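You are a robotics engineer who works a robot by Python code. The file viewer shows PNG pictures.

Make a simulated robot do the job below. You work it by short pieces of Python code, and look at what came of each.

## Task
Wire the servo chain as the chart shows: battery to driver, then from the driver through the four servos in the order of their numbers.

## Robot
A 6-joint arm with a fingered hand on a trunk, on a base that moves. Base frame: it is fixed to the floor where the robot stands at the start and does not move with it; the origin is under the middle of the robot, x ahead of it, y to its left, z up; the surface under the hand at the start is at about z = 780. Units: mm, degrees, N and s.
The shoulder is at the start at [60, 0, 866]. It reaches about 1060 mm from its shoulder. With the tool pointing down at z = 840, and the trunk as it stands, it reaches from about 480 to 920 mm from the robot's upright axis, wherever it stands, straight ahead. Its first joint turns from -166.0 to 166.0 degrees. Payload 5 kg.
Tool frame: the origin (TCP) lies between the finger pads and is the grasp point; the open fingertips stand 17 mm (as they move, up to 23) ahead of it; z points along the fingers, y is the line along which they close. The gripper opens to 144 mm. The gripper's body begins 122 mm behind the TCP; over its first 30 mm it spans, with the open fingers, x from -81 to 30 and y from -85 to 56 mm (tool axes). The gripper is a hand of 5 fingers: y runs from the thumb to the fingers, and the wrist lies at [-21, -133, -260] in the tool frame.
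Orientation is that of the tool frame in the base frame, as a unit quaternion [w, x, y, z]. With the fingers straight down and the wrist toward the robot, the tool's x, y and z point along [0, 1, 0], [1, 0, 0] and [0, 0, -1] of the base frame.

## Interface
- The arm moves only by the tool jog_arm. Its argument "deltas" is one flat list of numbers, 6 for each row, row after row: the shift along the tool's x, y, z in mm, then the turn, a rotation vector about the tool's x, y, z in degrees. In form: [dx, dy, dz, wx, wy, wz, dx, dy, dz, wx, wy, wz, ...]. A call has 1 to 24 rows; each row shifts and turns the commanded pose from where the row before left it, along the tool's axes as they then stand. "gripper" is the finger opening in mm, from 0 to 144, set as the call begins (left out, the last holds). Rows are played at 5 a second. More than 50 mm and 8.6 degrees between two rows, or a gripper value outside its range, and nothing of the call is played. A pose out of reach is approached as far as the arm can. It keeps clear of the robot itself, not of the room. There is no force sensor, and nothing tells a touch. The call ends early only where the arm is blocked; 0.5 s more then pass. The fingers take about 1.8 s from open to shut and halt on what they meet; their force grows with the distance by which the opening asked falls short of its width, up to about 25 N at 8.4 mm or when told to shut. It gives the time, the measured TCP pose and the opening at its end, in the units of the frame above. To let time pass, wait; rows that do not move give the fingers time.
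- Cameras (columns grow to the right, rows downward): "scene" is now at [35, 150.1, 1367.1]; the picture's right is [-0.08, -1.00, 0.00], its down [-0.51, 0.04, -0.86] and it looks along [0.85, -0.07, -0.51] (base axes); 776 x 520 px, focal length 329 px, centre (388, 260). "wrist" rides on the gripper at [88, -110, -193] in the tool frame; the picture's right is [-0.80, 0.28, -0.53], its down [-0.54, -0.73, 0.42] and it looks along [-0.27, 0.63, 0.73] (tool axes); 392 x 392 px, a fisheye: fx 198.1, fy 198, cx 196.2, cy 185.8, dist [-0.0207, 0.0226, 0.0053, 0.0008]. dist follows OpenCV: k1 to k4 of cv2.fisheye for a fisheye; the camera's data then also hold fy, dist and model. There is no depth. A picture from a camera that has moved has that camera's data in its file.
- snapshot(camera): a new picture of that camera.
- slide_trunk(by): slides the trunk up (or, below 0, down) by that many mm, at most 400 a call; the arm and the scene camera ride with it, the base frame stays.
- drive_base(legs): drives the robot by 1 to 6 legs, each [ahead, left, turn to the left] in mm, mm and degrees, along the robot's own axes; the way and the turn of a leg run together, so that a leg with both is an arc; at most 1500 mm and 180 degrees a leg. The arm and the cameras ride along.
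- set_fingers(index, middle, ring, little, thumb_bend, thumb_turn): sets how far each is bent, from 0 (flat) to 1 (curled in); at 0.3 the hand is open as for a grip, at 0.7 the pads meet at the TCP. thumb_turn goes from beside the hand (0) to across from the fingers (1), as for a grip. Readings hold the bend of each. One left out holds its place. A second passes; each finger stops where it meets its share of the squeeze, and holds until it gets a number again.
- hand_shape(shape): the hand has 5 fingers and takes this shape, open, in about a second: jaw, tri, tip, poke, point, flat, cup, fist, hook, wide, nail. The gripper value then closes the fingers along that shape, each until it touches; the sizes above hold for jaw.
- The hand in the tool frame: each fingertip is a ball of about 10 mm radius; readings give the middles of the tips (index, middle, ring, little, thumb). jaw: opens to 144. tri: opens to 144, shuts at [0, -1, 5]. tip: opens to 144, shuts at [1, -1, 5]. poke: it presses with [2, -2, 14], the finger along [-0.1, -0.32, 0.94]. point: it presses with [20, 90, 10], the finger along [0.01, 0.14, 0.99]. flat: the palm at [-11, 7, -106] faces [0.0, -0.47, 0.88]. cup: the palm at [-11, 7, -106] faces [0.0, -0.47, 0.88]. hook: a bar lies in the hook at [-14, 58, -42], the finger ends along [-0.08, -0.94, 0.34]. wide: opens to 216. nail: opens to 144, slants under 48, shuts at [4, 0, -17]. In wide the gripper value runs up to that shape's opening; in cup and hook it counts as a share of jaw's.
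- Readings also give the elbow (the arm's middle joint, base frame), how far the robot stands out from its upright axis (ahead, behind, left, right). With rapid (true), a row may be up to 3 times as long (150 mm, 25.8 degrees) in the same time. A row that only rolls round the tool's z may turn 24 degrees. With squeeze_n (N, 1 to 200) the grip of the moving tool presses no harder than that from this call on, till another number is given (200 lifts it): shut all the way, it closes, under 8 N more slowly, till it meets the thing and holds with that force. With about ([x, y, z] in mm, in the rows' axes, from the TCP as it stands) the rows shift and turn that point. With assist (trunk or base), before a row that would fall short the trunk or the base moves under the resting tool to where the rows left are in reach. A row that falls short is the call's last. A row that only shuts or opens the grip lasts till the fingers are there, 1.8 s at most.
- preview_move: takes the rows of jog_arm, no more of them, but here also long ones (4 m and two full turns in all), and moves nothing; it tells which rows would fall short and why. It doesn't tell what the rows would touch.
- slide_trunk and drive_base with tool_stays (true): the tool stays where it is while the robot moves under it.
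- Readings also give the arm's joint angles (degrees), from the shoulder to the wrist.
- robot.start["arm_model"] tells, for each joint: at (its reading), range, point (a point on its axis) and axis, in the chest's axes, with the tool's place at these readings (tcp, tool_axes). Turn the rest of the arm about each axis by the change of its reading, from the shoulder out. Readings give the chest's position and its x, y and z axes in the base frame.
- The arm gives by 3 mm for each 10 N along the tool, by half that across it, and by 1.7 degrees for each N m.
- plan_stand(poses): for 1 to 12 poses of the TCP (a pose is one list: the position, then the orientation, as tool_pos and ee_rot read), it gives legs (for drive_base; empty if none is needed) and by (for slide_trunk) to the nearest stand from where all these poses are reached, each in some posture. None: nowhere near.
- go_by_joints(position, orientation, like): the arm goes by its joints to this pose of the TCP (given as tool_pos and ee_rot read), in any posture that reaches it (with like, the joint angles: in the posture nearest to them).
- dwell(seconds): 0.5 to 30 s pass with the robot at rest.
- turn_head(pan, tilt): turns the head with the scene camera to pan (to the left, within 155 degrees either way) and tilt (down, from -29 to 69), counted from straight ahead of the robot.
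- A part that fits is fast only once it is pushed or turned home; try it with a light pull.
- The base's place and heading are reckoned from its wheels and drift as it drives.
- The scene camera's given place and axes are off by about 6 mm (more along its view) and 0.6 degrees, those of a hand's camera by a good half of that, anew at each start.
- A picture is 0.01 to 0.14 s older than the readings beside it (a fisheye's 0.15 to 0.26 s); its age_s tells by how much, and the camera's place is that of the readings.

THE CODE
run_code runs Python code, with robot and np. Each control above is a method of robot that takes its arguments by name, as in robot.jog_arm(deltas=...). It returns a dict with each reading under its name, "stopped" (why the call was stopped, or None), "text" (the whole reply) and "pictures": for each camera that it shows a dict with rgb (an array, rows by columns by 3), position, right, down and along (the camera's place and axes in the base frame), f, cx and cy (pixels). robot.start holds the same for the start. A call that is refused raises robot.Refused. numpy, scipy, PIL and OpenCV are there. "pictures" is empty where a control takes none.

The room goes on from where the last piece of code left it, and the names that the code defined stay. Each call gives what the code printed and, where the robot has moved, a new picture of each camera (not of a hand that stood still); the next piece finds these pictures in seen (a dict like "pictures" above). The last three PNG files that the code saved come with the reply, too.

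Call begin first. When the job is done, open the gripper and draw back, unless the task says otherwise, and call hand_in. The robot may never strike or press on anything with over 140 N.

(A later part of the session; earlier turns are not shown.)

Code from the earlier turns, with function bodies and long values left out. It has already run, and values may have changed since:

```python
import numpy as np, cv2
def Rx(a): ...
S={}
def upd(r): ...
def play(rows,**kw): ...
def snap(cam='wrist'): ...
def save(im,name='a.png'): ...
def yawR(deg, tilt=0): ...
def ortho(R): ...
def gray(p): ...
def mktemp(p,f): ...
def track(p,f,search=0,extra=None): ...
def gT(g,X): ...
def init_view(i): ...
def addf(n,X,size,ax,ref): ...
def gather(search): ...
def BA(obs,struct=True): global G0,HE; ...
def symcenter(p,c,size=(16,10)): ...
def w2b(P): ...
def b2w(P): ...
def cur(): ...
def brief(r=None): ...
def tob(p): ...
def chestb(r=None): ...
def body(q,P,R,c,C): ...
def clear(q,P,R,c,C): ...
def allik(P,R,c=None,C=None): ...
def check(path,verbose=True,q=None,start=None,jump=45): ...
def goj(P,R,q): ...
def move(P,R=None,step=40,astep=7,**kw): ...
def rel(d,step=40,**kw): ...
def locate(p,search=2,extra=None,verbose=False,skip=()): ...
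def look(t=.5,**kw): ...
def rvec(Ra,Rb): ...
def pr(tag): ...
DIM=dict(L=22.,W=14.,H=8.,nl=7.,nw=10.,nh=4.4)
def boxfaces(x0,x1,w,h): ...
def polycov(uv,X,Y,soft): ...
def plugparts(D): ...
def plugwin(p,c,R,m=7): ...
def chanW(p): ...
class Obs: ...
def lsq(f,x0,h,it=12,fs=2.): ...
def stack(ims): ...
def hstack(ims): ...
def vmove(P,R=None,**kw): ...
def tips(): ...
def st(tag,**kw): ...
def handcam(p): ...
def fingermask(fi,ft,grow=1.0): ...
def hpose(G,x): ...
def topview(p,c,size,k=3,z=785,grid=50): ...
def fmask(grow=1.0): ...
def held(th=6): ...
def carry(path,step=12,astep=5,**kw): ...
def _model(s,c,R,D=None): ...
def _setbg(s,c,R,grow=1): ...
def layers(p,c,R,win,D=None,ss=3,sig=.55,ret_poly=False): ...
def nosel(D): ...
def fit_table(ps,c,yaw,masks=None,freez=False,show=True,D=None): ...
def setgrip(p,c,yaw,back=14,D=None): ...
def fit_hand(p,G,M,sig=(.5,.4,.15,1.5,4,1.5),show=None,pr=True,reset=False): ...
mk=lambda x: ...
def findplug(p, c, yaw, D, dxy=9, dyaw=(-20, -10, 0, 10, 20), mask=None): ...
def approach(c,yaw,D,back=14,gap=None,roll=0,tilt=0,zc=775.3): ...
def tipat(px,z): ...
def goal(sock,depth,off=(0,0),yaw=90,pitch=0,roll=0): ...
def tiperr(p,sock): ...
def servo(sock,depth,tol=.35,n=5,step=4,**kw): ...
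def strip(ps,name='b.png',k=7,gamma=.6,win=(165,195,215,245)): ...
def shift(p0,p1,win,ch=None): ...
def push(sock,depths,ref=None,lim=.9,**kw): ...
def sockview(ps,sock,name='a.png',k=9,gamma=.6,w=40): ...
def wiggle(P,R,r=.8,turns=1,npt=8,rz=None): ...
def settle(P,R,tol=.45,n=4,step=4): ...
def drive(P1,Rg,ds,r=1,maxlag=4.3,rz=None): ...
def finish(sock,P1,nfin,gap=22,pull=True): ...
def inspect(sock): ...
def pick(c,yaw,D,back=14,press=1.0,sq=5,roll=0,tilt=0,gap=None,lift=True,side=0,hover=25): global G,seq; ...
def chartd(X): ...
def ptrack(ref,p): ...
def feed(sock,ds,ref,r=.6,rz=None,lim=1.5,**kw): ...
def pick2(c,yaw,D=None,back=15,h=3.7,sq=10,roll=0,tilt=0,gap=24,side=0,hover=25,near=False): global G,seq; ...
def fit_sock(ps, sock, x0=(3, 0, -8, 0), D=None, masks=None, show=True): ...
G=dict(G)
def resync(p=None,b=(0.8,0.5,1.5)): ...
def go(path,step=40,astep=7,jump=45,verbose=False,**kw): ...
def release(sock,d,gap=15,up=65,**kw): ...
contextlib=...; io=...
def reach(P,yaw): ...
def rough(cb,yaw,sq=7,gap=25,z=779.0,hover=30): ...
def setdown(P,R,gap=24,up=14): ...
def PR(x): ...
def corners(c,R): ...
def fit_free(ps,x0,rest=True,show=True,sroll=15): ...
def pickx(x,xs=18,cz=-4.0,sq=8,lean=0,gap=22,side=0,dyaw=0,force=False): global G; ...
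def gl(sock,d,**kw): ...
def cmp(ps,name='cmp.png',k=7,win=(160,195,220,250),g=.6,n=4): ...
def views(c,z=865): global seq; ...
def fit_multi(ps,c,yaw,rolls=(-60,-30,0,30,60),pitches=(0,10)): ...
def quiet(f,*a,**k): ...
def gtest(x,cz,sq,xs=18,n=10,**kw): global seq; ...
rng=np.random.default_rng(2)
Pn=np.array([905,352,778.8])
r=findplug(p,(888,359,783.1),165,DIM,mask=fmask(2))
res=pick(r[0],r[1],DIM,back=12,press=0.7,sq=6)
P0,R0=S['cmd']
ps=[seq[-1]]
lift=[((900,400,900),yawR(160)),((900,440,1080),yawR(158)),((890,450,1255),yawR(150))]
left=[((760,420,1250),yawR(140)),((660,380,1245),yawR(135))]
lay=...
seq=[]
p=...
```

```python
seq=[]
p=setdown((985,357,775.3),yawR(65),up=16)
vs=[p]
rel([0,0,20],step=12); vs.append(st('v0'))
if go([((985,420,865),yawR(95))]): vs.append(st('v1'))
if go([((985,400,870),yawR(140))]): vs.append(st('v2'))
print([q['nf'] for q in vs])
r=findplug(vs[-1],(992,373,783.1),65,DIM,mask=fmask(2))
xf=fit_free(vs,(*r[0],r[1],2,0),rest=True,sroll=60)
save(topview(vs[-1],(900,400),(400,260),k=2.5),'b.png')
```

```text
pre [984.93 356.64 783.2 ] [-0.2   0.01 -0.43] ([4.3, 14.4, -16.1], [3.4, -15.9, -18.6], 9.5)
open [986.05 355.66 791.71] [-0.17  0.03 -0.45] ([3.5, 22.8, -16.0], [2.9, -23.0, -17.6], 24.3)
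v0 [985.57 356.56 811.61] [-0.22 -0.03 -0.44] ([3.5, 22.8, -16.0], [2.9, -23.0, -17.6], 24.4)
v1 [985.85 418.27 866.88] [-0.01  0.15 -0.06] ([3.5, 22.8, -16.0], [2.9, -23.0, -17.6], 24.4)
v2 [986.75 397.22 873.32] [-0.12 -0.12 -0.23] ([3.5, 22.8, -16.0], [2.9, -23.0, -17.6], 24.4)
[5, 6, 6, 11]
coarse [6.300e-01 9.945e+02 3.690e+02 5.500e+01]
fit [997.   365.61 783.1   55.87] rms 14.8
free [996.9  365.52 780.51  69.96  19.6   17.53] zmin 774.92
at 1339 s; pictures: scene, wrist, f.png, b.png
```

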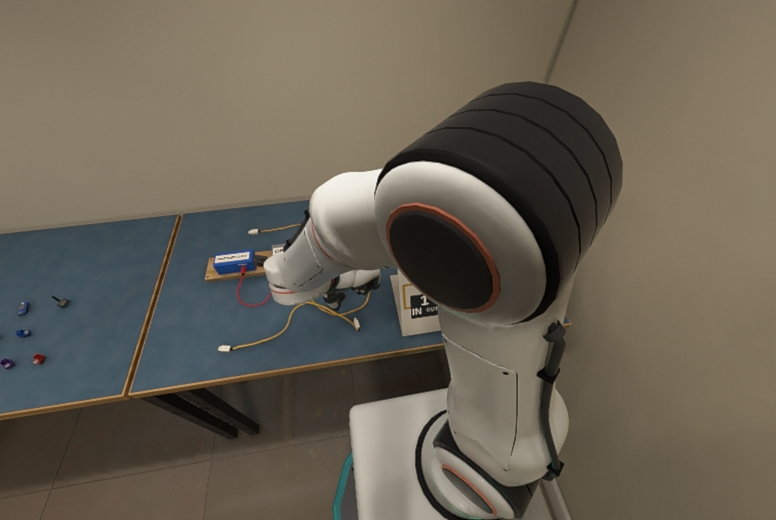

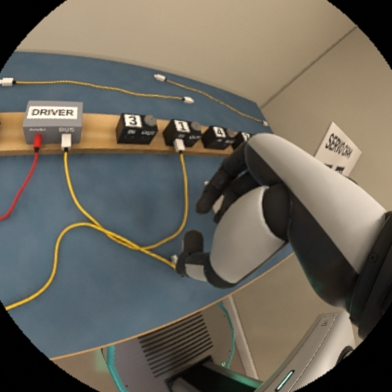

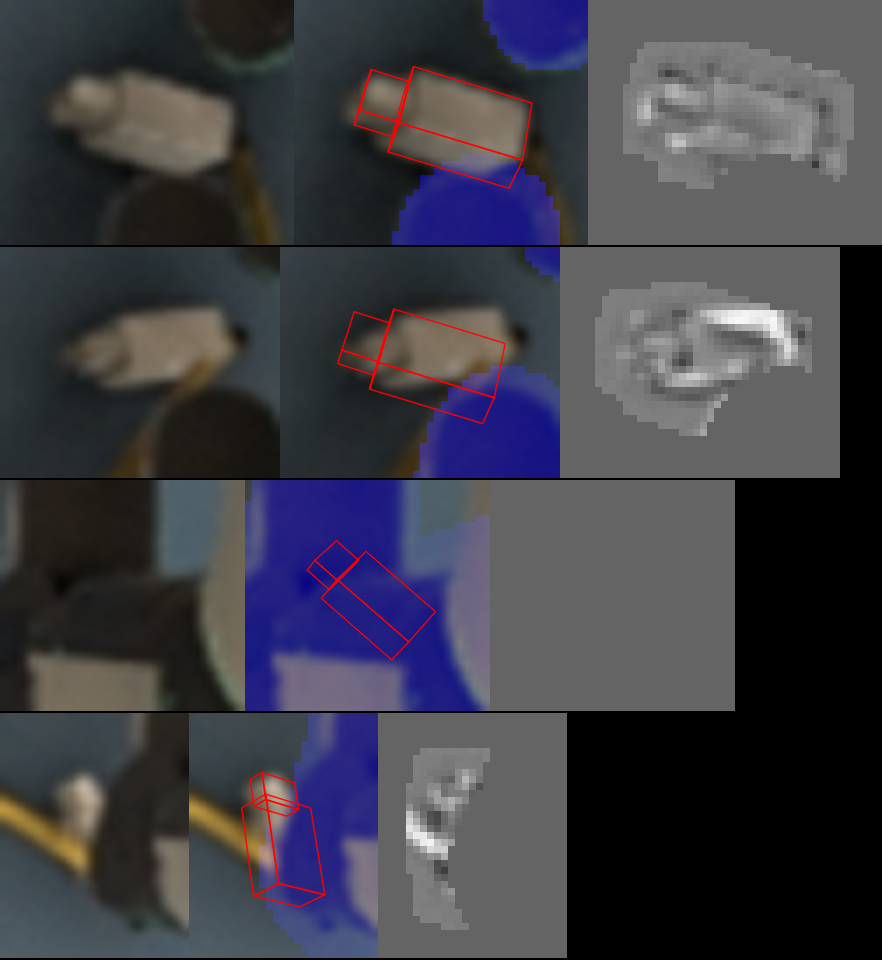

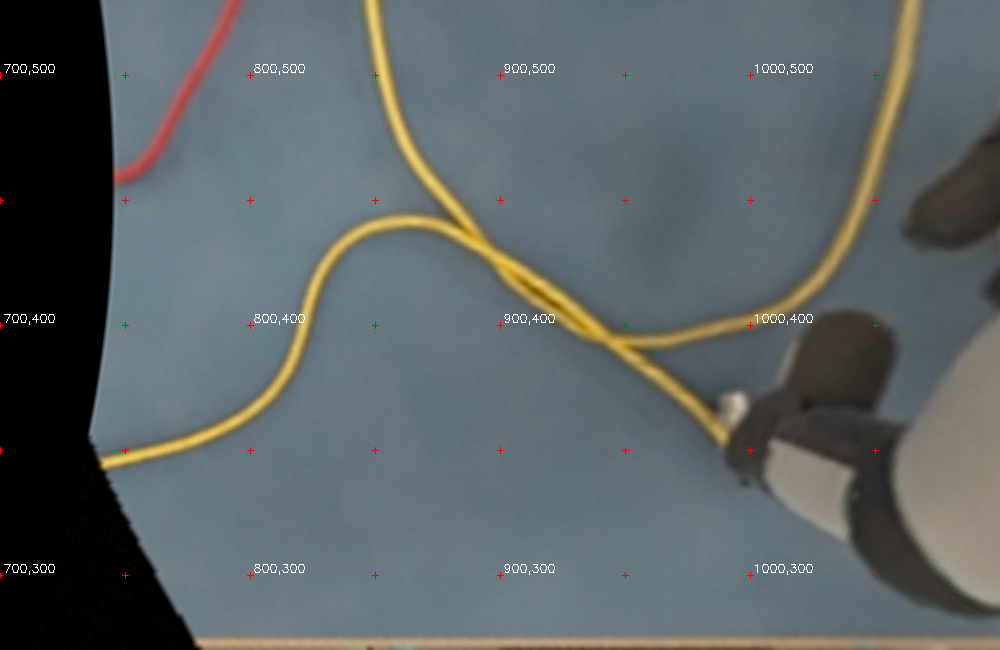

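```python
vs=[]
if go([((1000,440,870),yawR(170))]): vs.append(st('v1'))
if go([((960,400,870),yawR(100)),((940,330,860),yawR(60))]): vs.append(st('v2'))
if go([((955,330,840),yawR(100))]): vs.append(st('v3'))
s_=snap('scene')
print([q['position'].round(0) for q in vs])
save(hstack([topview(q,(995,360),(80,80),k=6,grid=20) for q in vs]),'a.png')
save(topview(s_,(830,400),(560,280),k=2.2),'b.png')
```

```text
v1 [1003.27  437.23  871.72] [ 0.05 -0.09 -0.25] ([3.5, 22.8, -16.0], [2.9, -23.0, -17.6], 24.4)
v2 [941.4  328.68 861.52] [ 0.15 -0.17 -0.32] ([3.5, 22.8, -16.0], [2.9, -23.0, -17.6], 24.4)
v3 [956.66 327.84 841.59] [ 0.09 -0.03 -0.21] ([3.5, 22.8, -16.0], [2.9, -23.0, -17.6], 24.4)
[array([ 898.,  346., 1063.]), array([ 891.,  458., 1053.]), array([ 835.,  395., 1033.])]
at 1348 s; pictures: scene, wrist, a.png, b.png
```

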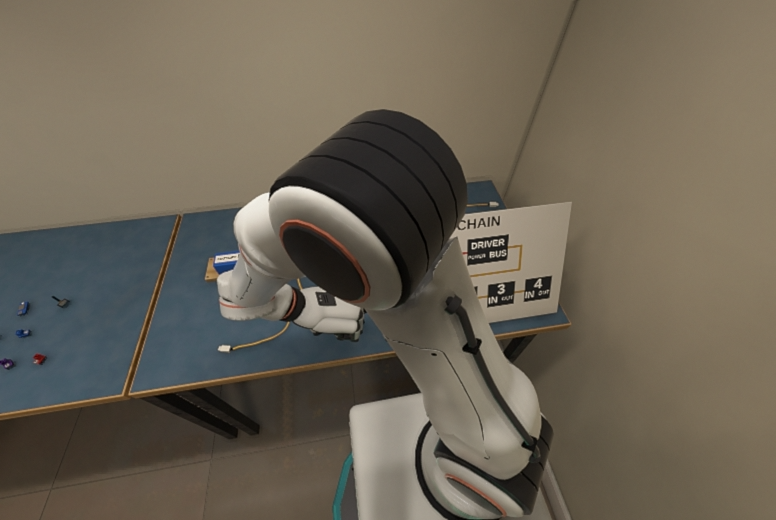

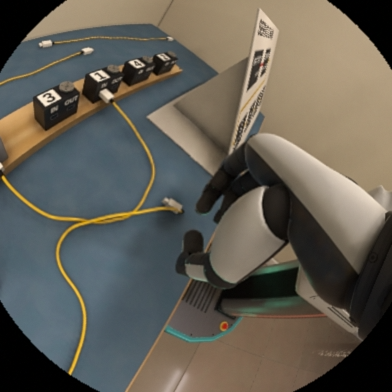

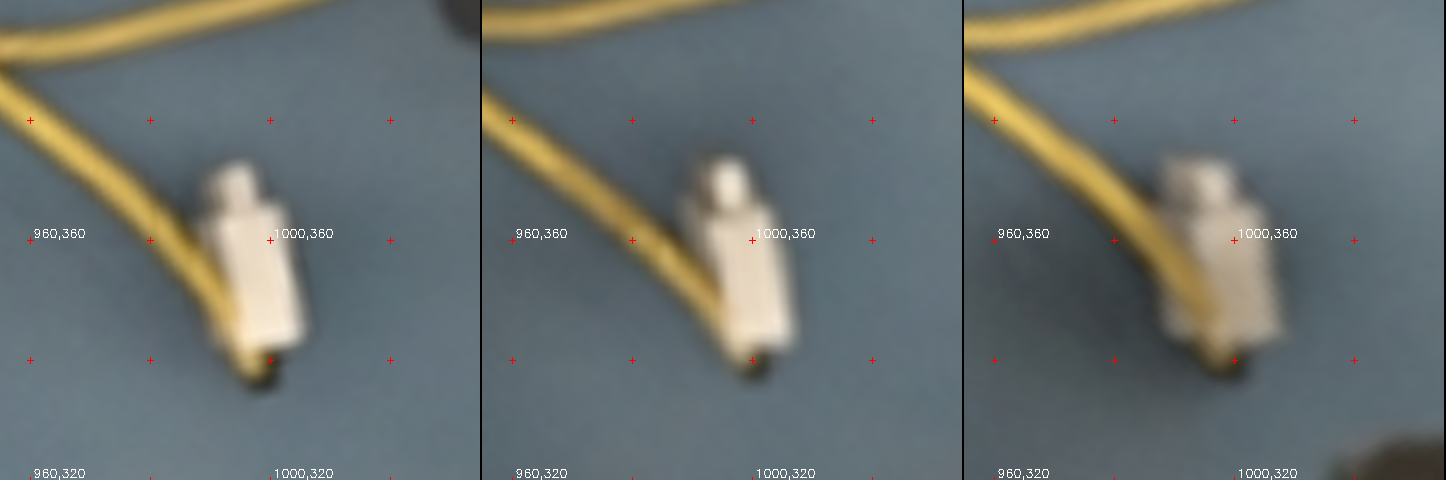

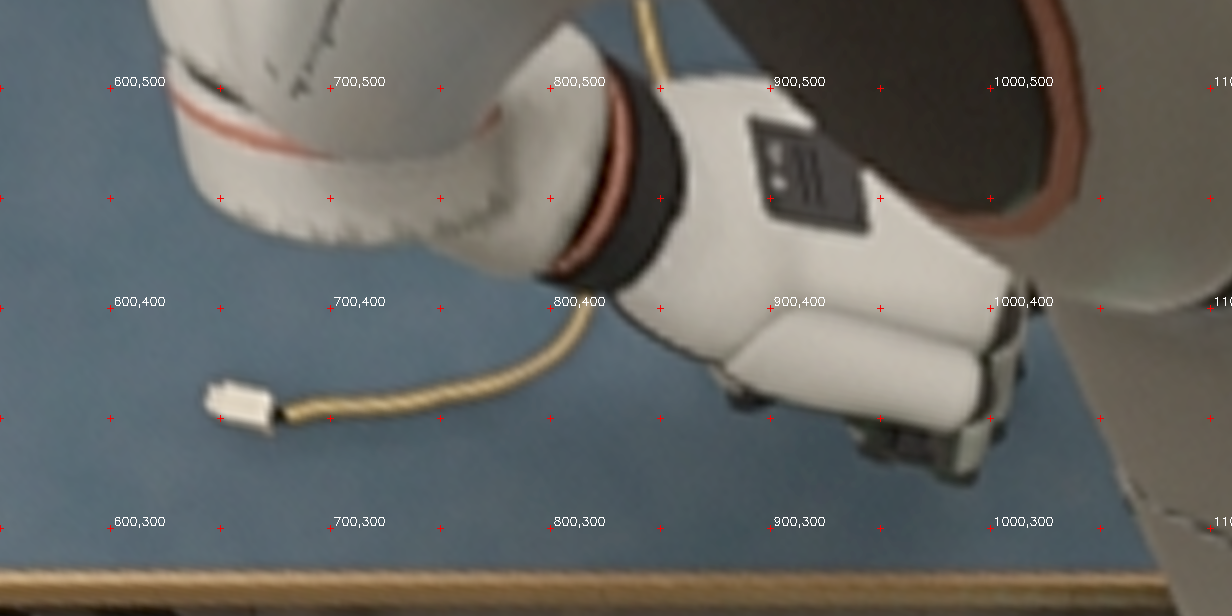

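```python
xe=fit_free(vs,(996,364.5,786.1,100,0,90),rest=True,sroll=1000)
```

```text
free [ 9.9599e+02  3.6485e+02  7.8249e+02  9.9880e+01 -6.0000e-02  9.1670e+01] zmin 775.35
at 1348 s; pictures: f.png
```

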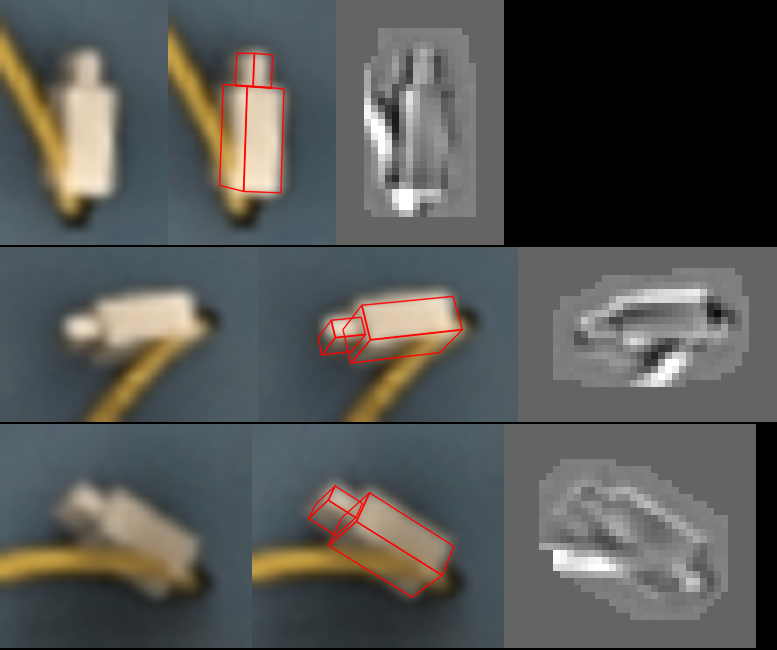

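```python
def rough(cb,yaw,sq=7,gap=25,z=779.0,hover=30,th=3):
    R=yawR(yaw); P=np.array([cb[0],cb[1],z])-R@np.array([3.8,-0.5,0])
    if not go([(P+[0,0,hover]-S['bias'],R)],gripper=gap): return False
    p=st('hov'); S['bias']=p['Pv']-S['cmd'][0]
    if not check([(P-S['bias'],R)],False): print('no reach'); return False
    vmove(P+[0,0,9],step=8); p=st('pre'); S['bias']=p['Pv']-S['cmd'][0]
    vmove(P,step=2); p=st('down')
    play([[0]*6],gripper=0,squeeze_n=sq); p=st('shut')
    rel([0,0,4],step=2); rel([0,0,10],step=4); p=st('up')
    return held(th)
seq=[]
ok=rough((996,358.5),98,sq=7,gap=15,z=784.3,th=0.3)
print(ok)
cmp(seq[-4:],win=(160,190,225,255))
```

```text
hov [997.77 356.61 814.11] [-0.01 -0.11 -0.14] ([3.6, 18.2, -15.9], [3.2, -17.6, -18.4], 15.0)
pre [997.08 354.34 792.4 ] [ 0.08 -0.13 -0.11] ([3.6, 18.2, -15.9], [3.7, -18.5, -17.8], 15.2)
down [997.13 354.47 785.27] [ 0.01 -0.13 -0.07] ([3.6, 18.2, -15.9], [3.7, -18.5, -17.8], 15.2)
shut [997.09 354.43 785.38] [ 0.02 -0.12 -0.07] ([5.0, 11.3, -15.4], [3.6, -13.1, -17.0], 2.1)
up [996.54 353.91 799.53] [-0.09 -0.12 -0.12] ([5.0, 11.3, -15.4], [3.6, -13.1, -17.0], 1.8)
True
at 1357 s; pictures: scene, wrist, cmp.png
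```

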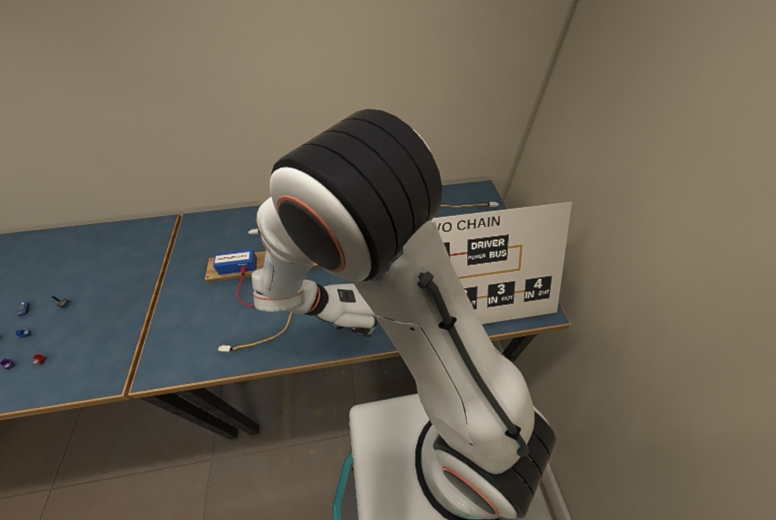

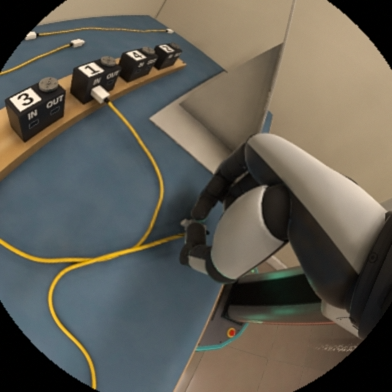

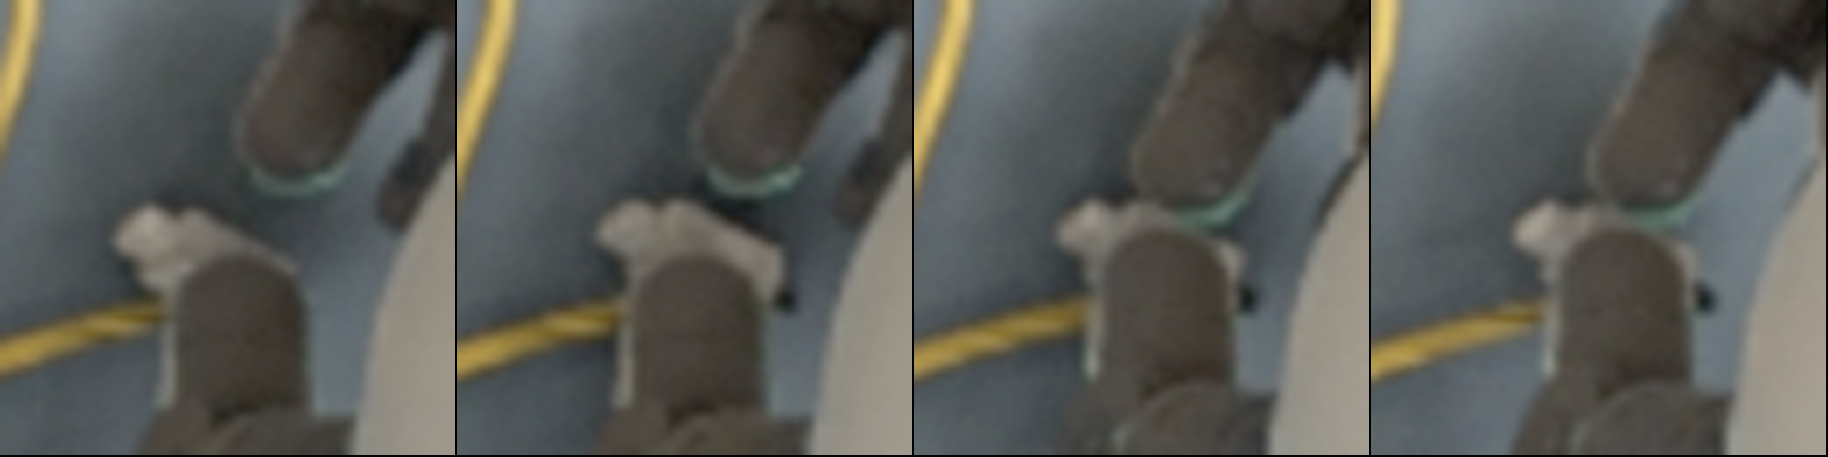

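```python
S['th']=0.3
pa=[((1005,362,812),yawR(60)),((1020,385,822),yawR(20)),((1025,440,830),yawR(10))]
print(check(pa))
seq=[]
if carry(pa[:2],step=8,astep=4):
    st('a')
    if carry(pa[2:],step=8,astep=4): st('b')
s_=snap('scene')
cmp(seq,win=(150,180,270,300),k=5)
save(topview(s_,(850,400),(560,280),k=2.2),'b.png')
```

```text
[1005.  362.  812.] q [-33.  32. 112. -40.  83. 140.] err 0.0 jump 5
  [1020.  385.  822.] q [-21.  36. 103. -27.  93. 153.] err 0.0 jump 4
  [1025.  440.  830.] q [-16.  42.  91. -27. 101. 154.] err 0.0 jump 12
  {'table': (50, 'knuckles'), 'board': (88, 'palm'), 'wall': (238, 'fore'), 'rwall': (327, 'upper'), 'chart': (29, 'knuckles')} True
True
a [1017.92  384.68  822.53] [ 0.09  0.21 -0.18] ([5.0, 11.3, -15.4], [3.6, -13.1, -17.0], 1.7)
b [1024.8   439.59  831.71] [ 0.11 -0.04  0.18] ([5.0, 11.3, -15.4], [3.6, -13.1, -17.0], 1.7)
at 1364 s; pictures: scene, wrist, cmp.png, b.png
```

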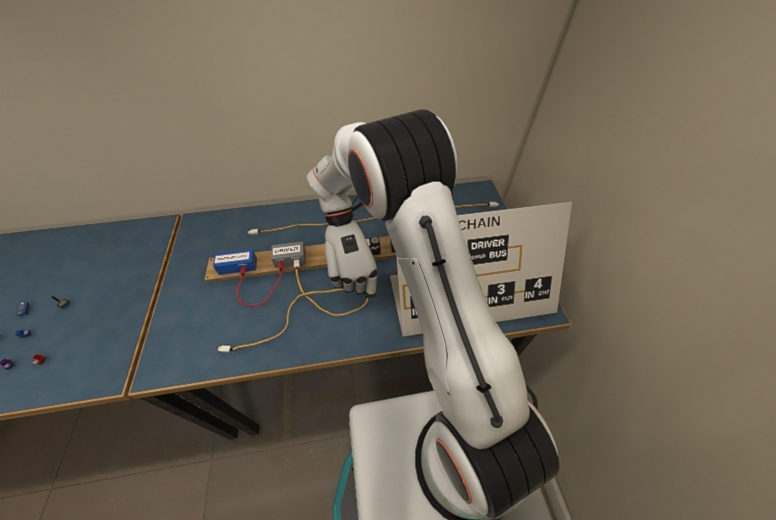

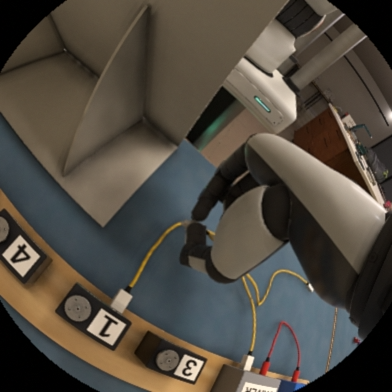

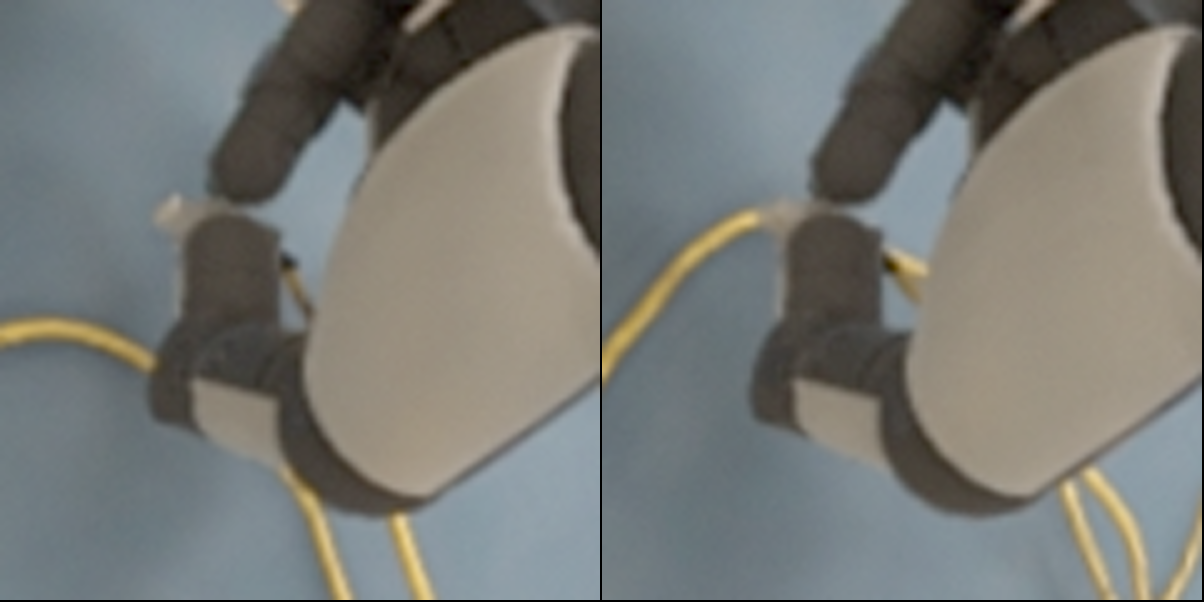

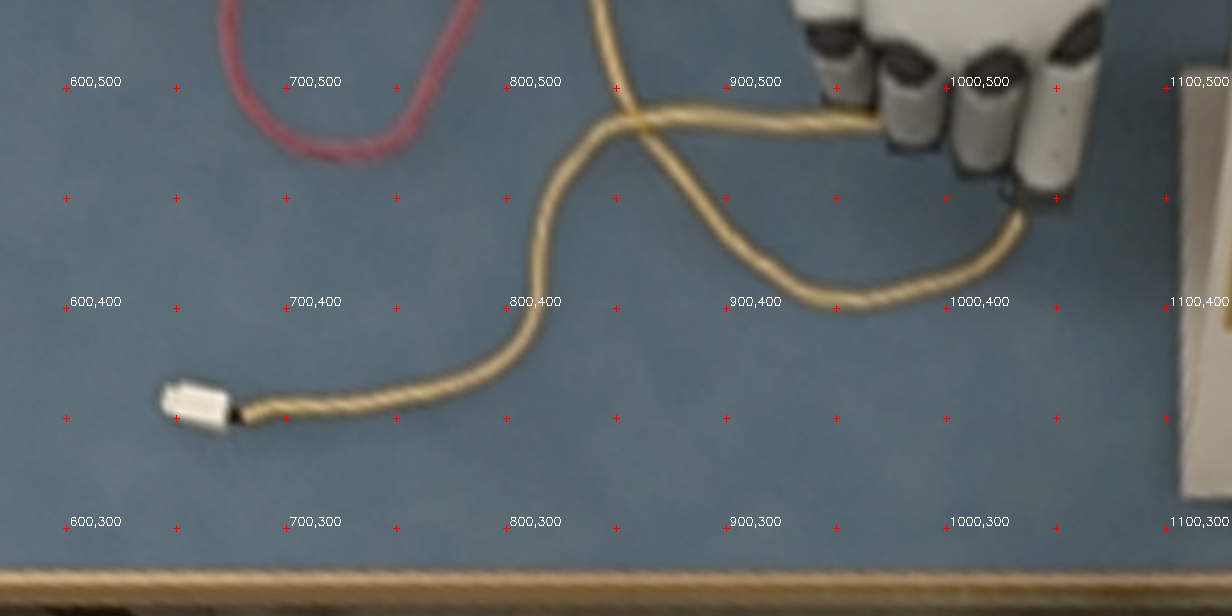

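```python
seq=[]
pa=[((985,462,815),yawR(10)),((985,462,785),yawR(10))]
print(check(pa))
if carry(pa[:1],step=6):
    p=setdown((985,462,784.5),yawR(10),gap=24,up=16)
    vs=[p]
    rel([0,0,25],step=12); vs.append(st('v0'))
    if go([((985,480,865),yawR(70))]): vs.append(st('v1'))
    if go([((1010,510,870),yawR(135))]): vs.append(st('v2'))
    save(hstack([topview(q,(985,462),(80,80),k=5,grid=20) for q in vs]),'a.png')
    save(topview(vs[-1],(900,420),(400,260),k=2.5),'b.png')
```

```text
[985. 462. 815.] q [-19.  48.  83. -27. 104. 155.] err 0.0 jump 9
  [985. 462. 785.] q [-19.  51.  83. -25. 100. 156.] err 0.0 jump 3
  {'table': (33, 'knuckles'), 'board': (39, 'palm'), 'wall': (216, 'fore'), 'rwall': (327, 'upper'), 'chart': (100, 'knuckles')} True
True
pre [983.34 462.15 793.21] [0.2  0.01 0.2 ] ([5.0, 11.3, -15.4], [3.6, -13.1, -17.0], 1.7)
open [985.07 461.21 800.31] [0.17 0.   0.21] ([3.7, 22.4, -15.6], [2.2, -23.5, -17.2], 23.7)
v0 [984.33 461.77 826.23] [ 0.13 -0.02  0.2 ] ([3.7, 22.4, -15.6], [2.2, -23.5, -17.2], 23.7)
v1 [986.01 478.43 867.36] [ 0.02 -0.09 -0.  ] ([3.7, 22.4, -15.6], [2.2, -23.5, -17.2], 23.7)
v2 [1012.26  506.92  873.02] [ 0.01 -0.18 -0.13] ([3.7, 22.4, -15.6], [2.2, -23.5, -17.2], 23.7)
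at 1380 s; pictures: scene, wrist, a.png, b.png
```

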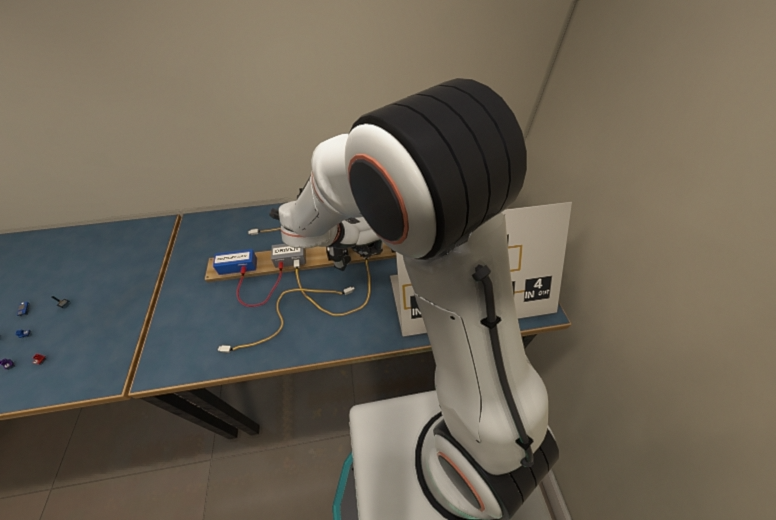

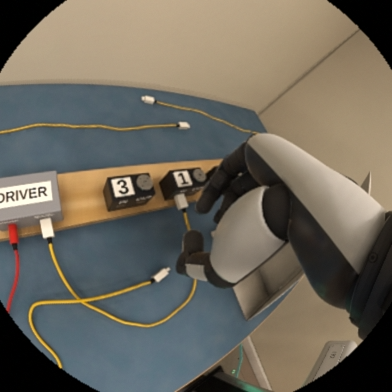

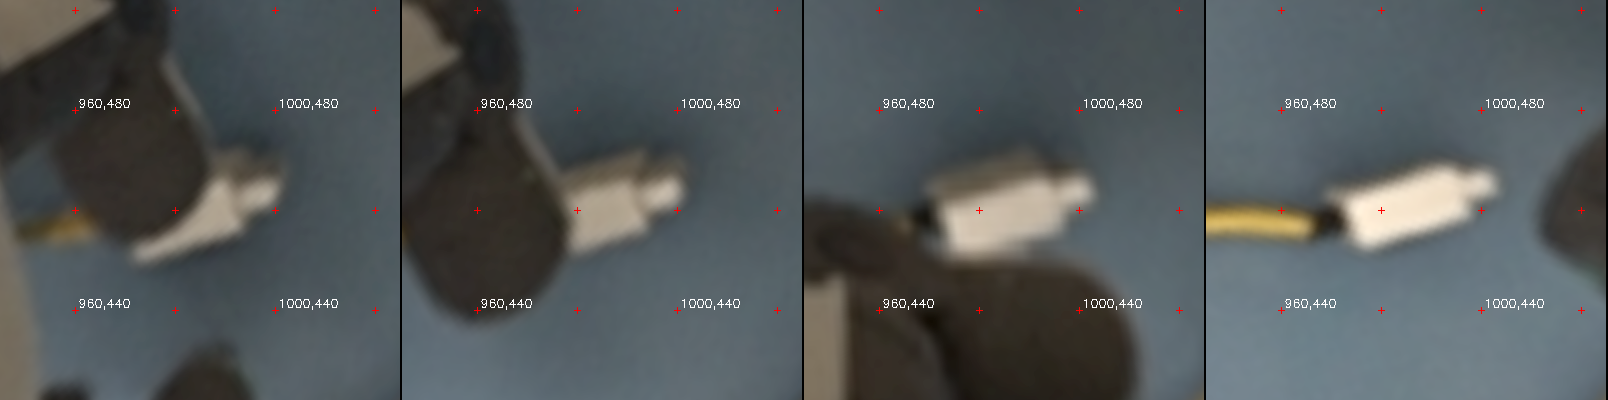

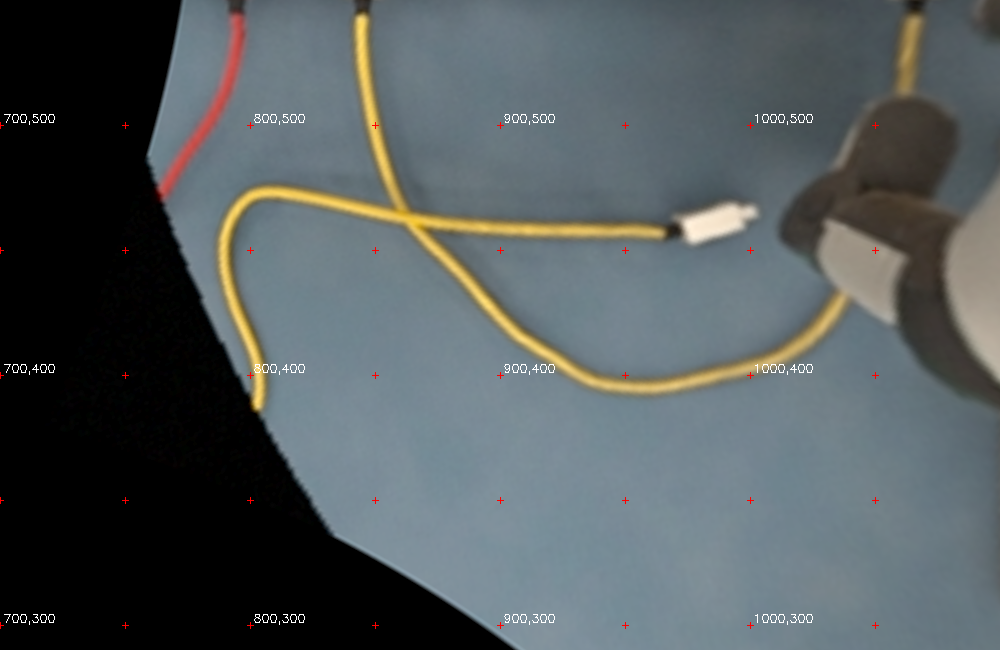

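```python
def topple(cb,yaw,sgn=1,z=786.7):
    R=yawR(yaw); base=np.array([cb[0],cb[1],z])
    f=lambda y,dz=0: base+R@np.array([-3.8,sgn*y,0])+[0,0,dz]
    if not go([(f(13,35)-S['bias'],R)],gripper=40): return
    p=st('hov'); S['bias']=p['Pv']-S['cmd'][0]
    if not check([(f(13)-S['bias'],R),(f(31)-S['bias'],R)],False): return
    vmove(f(13),step=6); st('beside')
    vmove(f(31),step=2.5); st('pushed')
    vmove(f(31,25),step=8); return st('up')
seq=[]
if go([((990,470,870),yawR(70))]):
    p=topple((984,460.3),17)
    vs=[p]
    if go([((975,470,865),yawR(60))]): vs.append(st('v1'))
    if go([((1020,510,870),yawR(135))]): vs.append(st('v2'))
    cmp(seq[1:4],win=(150,180,230,260),k=6)
    save(hstack([topview(q,(985,455),(80,80),k=5,grid=20) for q in vs]),'a.png')
```

```text
hov [984.   446.93 822.8 ] [ 0.07  0.11 -0.07] ([3.0, 29.4, -16.9], [3.4, -31.4, -17.7], 36.7)
beside [984.35 447.23 786.47] [-0.12  0.14 -0.04] ([3.0, 29.4, -16.9], [3.4, -31.4, -17.7], 36.7)
pushed [988.36 429.92 787.29] [-0.13  0.04 -0.05] ([3.0, 29.4, -16.9], [3.4, -31.4, -17.7], 36.7)
up [988.63 429.61 810.43] [ 0.03  0.11 -0.02] ([3.0, 29.4, -16.9], [3.4, -31.4, -17.7], 36.7)
v1 [975.25 467.47 866.45] [ 0.09  0.04 -0.14] ([3.0, 29.4, -16.9], [3.4, -31.4, -17.7], 36.7)
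v2 [1022.03  507.84  872.54] [-0.07  0.2  -0.17] ([3.0, 29.4, -16.9], [3.4, -31.4, -17.7], 36.7)
at 1398 s; pictures: scene, wrist, cmp.png, a.png
```

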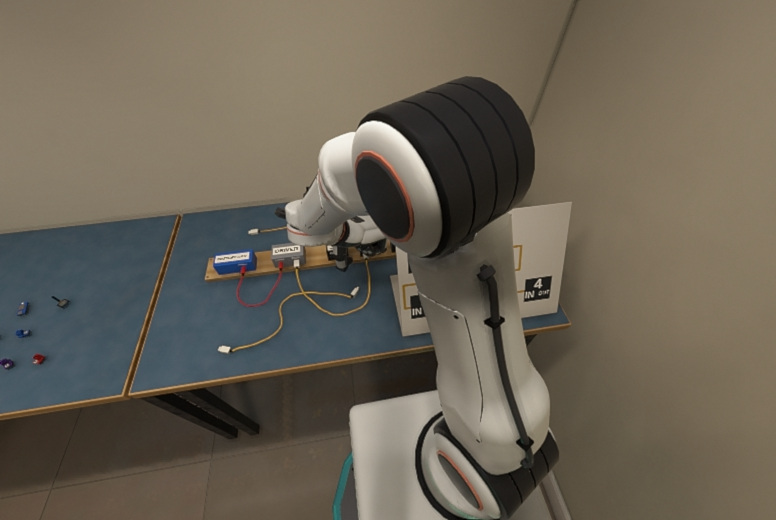

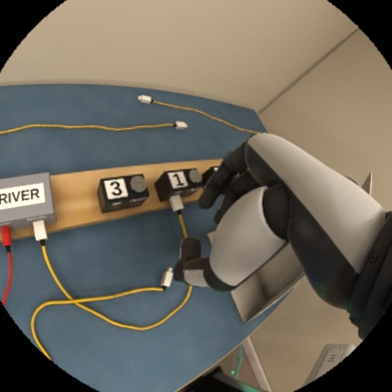

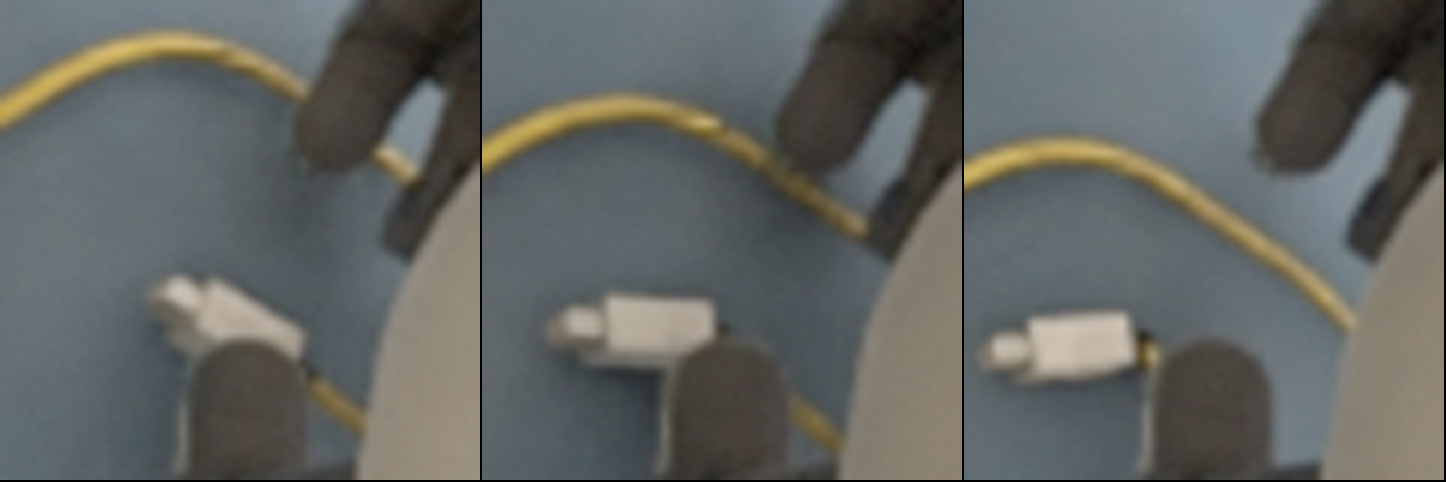

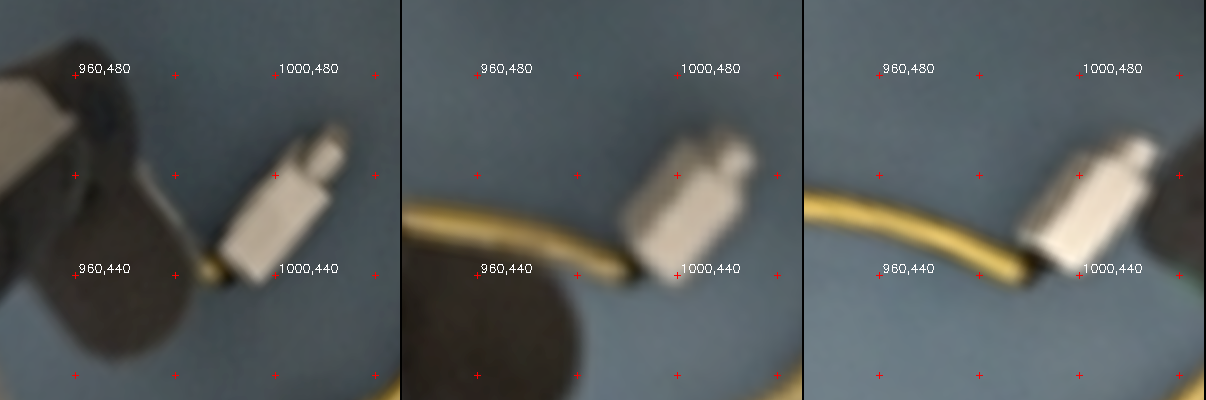

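```python
xe=fit_free(vs,(1006,462,786.1,52,0,90),rest=False,sroll=1000)
upd(robot.hand_shape(shape='poke')); print(S['r']['fingertips'],S['r']['finger_gap'])
```

```text
free [1008.08  460.95  783.05   49.79    2.07   94.76] zmin 775.74
[[3.2, 6.9, 5.7], [-13.4, -4.8, -60.5], [-36.0, -8.8, -72.5], [-54.0, -12.5, -80.2], [15.5, 0.0, -51.7]] 0.0
at 1399 s; pictures: scene, wrist, f.png
```

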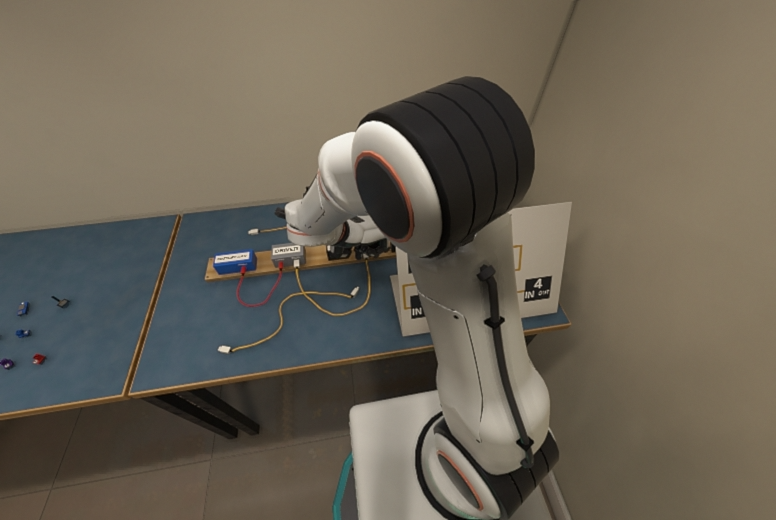

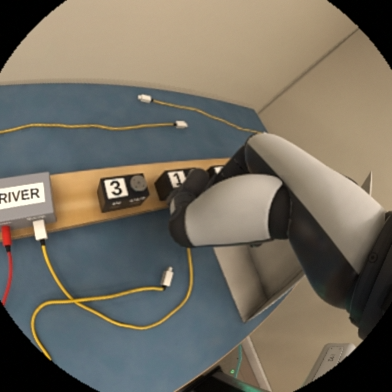

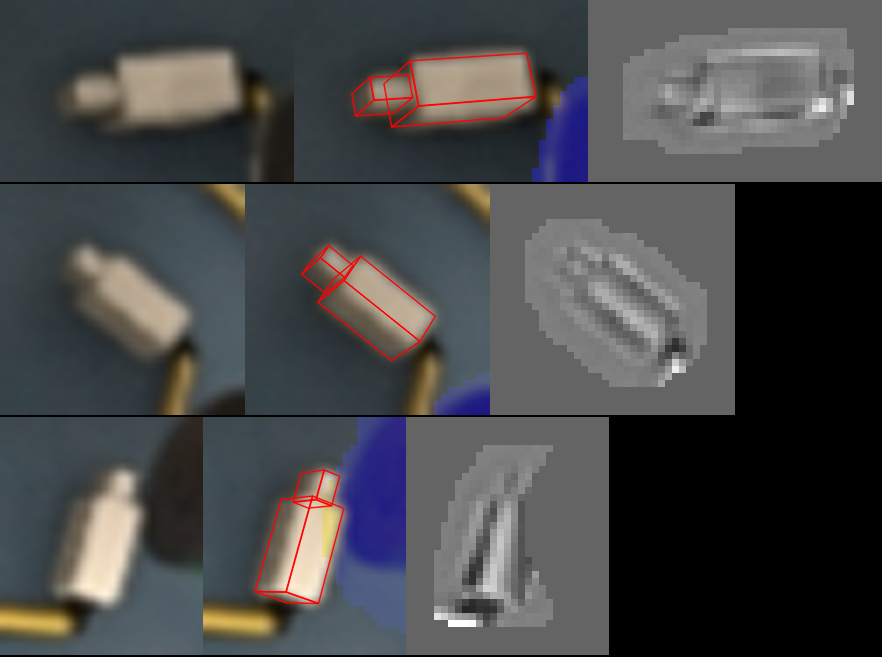

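```python
upd(robot.dwell(seconds=1)); print(S['r']['fingertips'],S['r']['finger_gap'],S['r']['bend'])
p=look()
print(p['Pv'],p['nf'])
```

```text
[[3.1, 1.2, 3.8], [-12.4, -4.8, -67.5], [-34.9, -10.1, -79.7], [-53.6, -12.2, -88.9], [7.7, -4.8, -58.6]] 0.0 [0.71, 0.93, 0.95, 0.96, 1.0, 1.0]
[1022.10114945  507.77815952  872.52080474] 5
at 1401 s; pictures: scene, wrist
```

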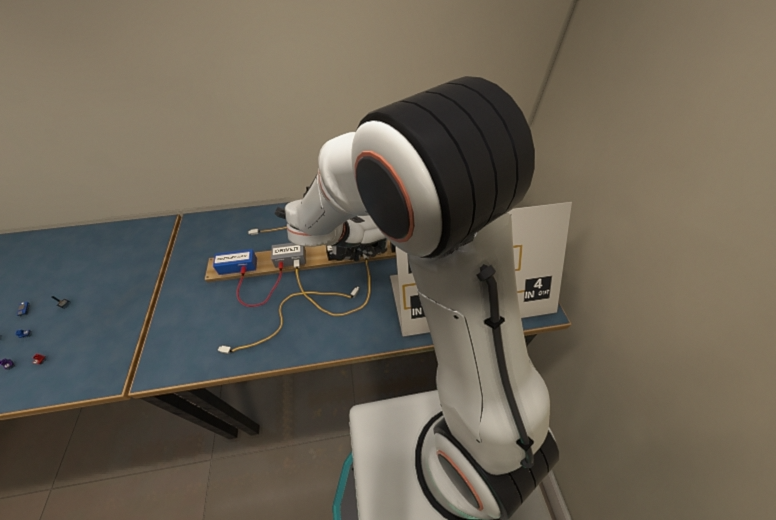

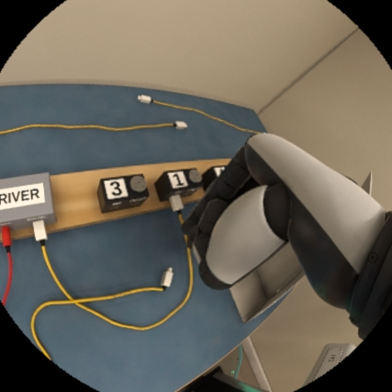

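```python
cb=np.array([1000.7,454.7,0]); dr=np.array([np.cos(np.radians(-40)),np.sin(np.radians(-40)),0]); R=yawR(140)
f=lambda s,z: cb+dr*s+[0,0,z]-R@np.array([3,1,14.2])
seq=[]
if go([(f(1.5,815)-S['bias'],R)]):
    p=st('hov'); S['bias']=p['Pv']-S['cmd'][0]
    vmove(f(1.5,796),step=5); p=st('pre'); S['bias']=p['Pv']-S['cmd'][0]
    vmove(f(1.5,792.2),step=1.5); st('press')
    vmove(f(8,792.6),step=1.5); st('drag1')
    vmove(f(14,791.5),step=1.5); st('drag2')
    vmove(f(14,802),step=4); st('up')
cmp(seq[1:],win=(150,180,230,260),k=5,n=5)
```

```text
hov [1004.74  451.32  831.06] [ 0.14 -0.11 -0.34] ([4.3, 1.0, 6.0], [8.0, -4.0, -59.4], 0.0)
pre [1002.71  449.56  810.22] [ 0.18 -0.09 -0.32] ([3.3, -2.3, 3.1], [9.0, -5.5, -58.7], 0.0)
!! off [ 0.2 -1.1  6.6] None
press [1003.86  452.62  809.69] [ 0.5   0.04 -0.41] ([3.3, -2.3, 3.1], [8.0, -4.4, -58.6], 0.0)
!! off [ 2.  -0.8  7. ] None
drag1 [1008.48  448.97  810.01] [ 0.58  0.07 -0.42] ([3.6, -1.9, 3.0], [7.8, -5.1, -57.9], 0.0)
!! off [ 1.5 -0.   7.7] None
drag2 [1014.14  444.37  809.32] [ 0.51  0.07 -0.38] ([4.0, -3.1, 3.5], [7.8, -5.1, -57.9], 0.0)
up [1014.34  443.57  815.22] [ 0.22 -0.09 -0.33] ([3.2, 0.8, 3.7], [8.8, -4.2, -59.5], 0.0)
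at 1411 s; pictures: scene, wrist
```

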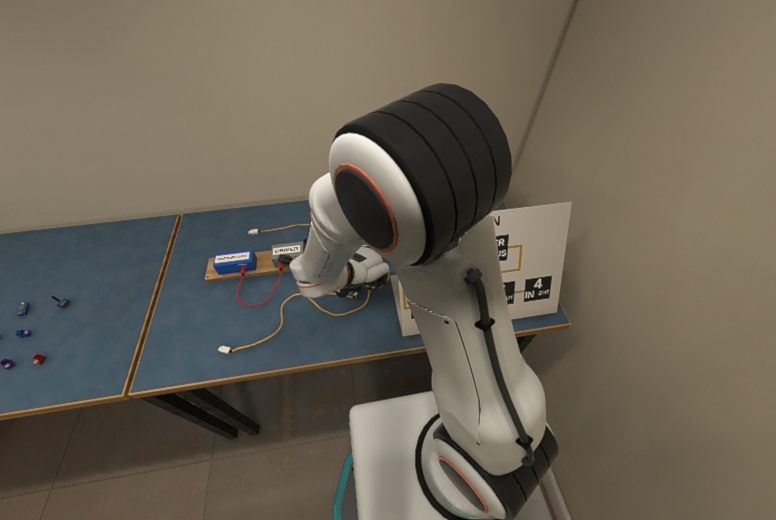

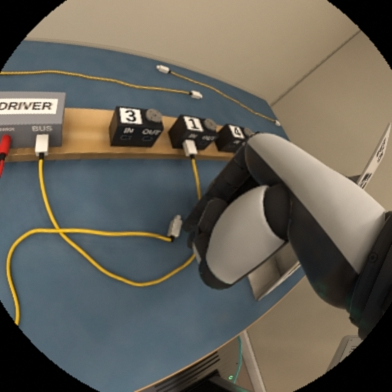

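```python
rel([0,0,55],step=15)
upd(robot.hand_shape(shape='nail')); play([[0]*6],gripper=24,squeeze_n=8)
p=look(); resync(p)
vs=[]
if go([((1035,490,865),yawR(135))]): vs.append(st('v1'))
if go([((985,440,850),yawR(60))]): vs.append(st('v2'))
save(hstack([topview(q,(1000,455),(80,80),k=6,grid=20,z=793) for q in vs]),'a.png')
for ro in [45,60,75,-45]:
    R=yawR(40)@Rx(ro)
    f_=io.StringIO()
    with contextlib.redirect_stdout(f_): check([((985,455,860),yawR(40)),((985,455,860),R),((985,455,815),R)])
    print(ro,R[:,1].round(2),f_.getvalue().strip().split('\n')[-2:])
```

```text
v1 [1036.23  490.35  865.72] [-0.09  0.18 -0.04] ([4.2, 23.0, -16.3], [3.1, -23.2, -16.6], 24.2)
v2 [984.94 441.81 849.43] [-0.2  -0.03  0.19] ([4.2, 23.0, -16.3], [3.1, -23.2, -16.6], 24.2)
45 [ 0.45 -0.54 -0.71] ['  [985. 455. 815.] q [-18.  19. 131.   1.  27. 145.] err 0.0 jump 8', "  {'table': (21, 'knuckles'), 'board': (104, 'palm'), 'wall': (236, 'cam'), 'rwall': (328, 'upper'), 'chart': (-4, 'cam')} False"]
60 [ 0.32 -0.38 -0.87] ['  [985. 455. 815.] q [-14.  18. 141.  88.  11.  63.] err 0.0 jump 39', "  {'table': (1, 'knuckles'), 'board': (104, 'palm'), 'wall': (236, 'cam'), 'rwall': (328, 'upper'), 'chart': (-28, 'cam')} False"]
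75 [ 0.17 -0.2  -0.97] ['  [985. 455. 815.] q [ -8.  24. 147. 131.  35.   1.] err 3.6 jump 22', "  {'table': (-20, 'knuckles'), 'board': (104, 'palm'), 'wall': (236, 'cam'), 'rwall': (328, 'upper'), 'chart': (-22, 'cam')} False"]
-45 [ 0.45 -0.54  0.71] ['  [985. 455. 815.] q [-30.  70.  59. -90. 164.  94.] err 54.6 jump 6', "  {'table': (47, 'palm'), 'board': (-15, 'palm'), 'wall': (157, 'cam'), 'rwall': (328, 'upper'), 'chart': (65, 'knuckles')} False"]
at 1421 s; pictures: scene, wrist, a.png
```

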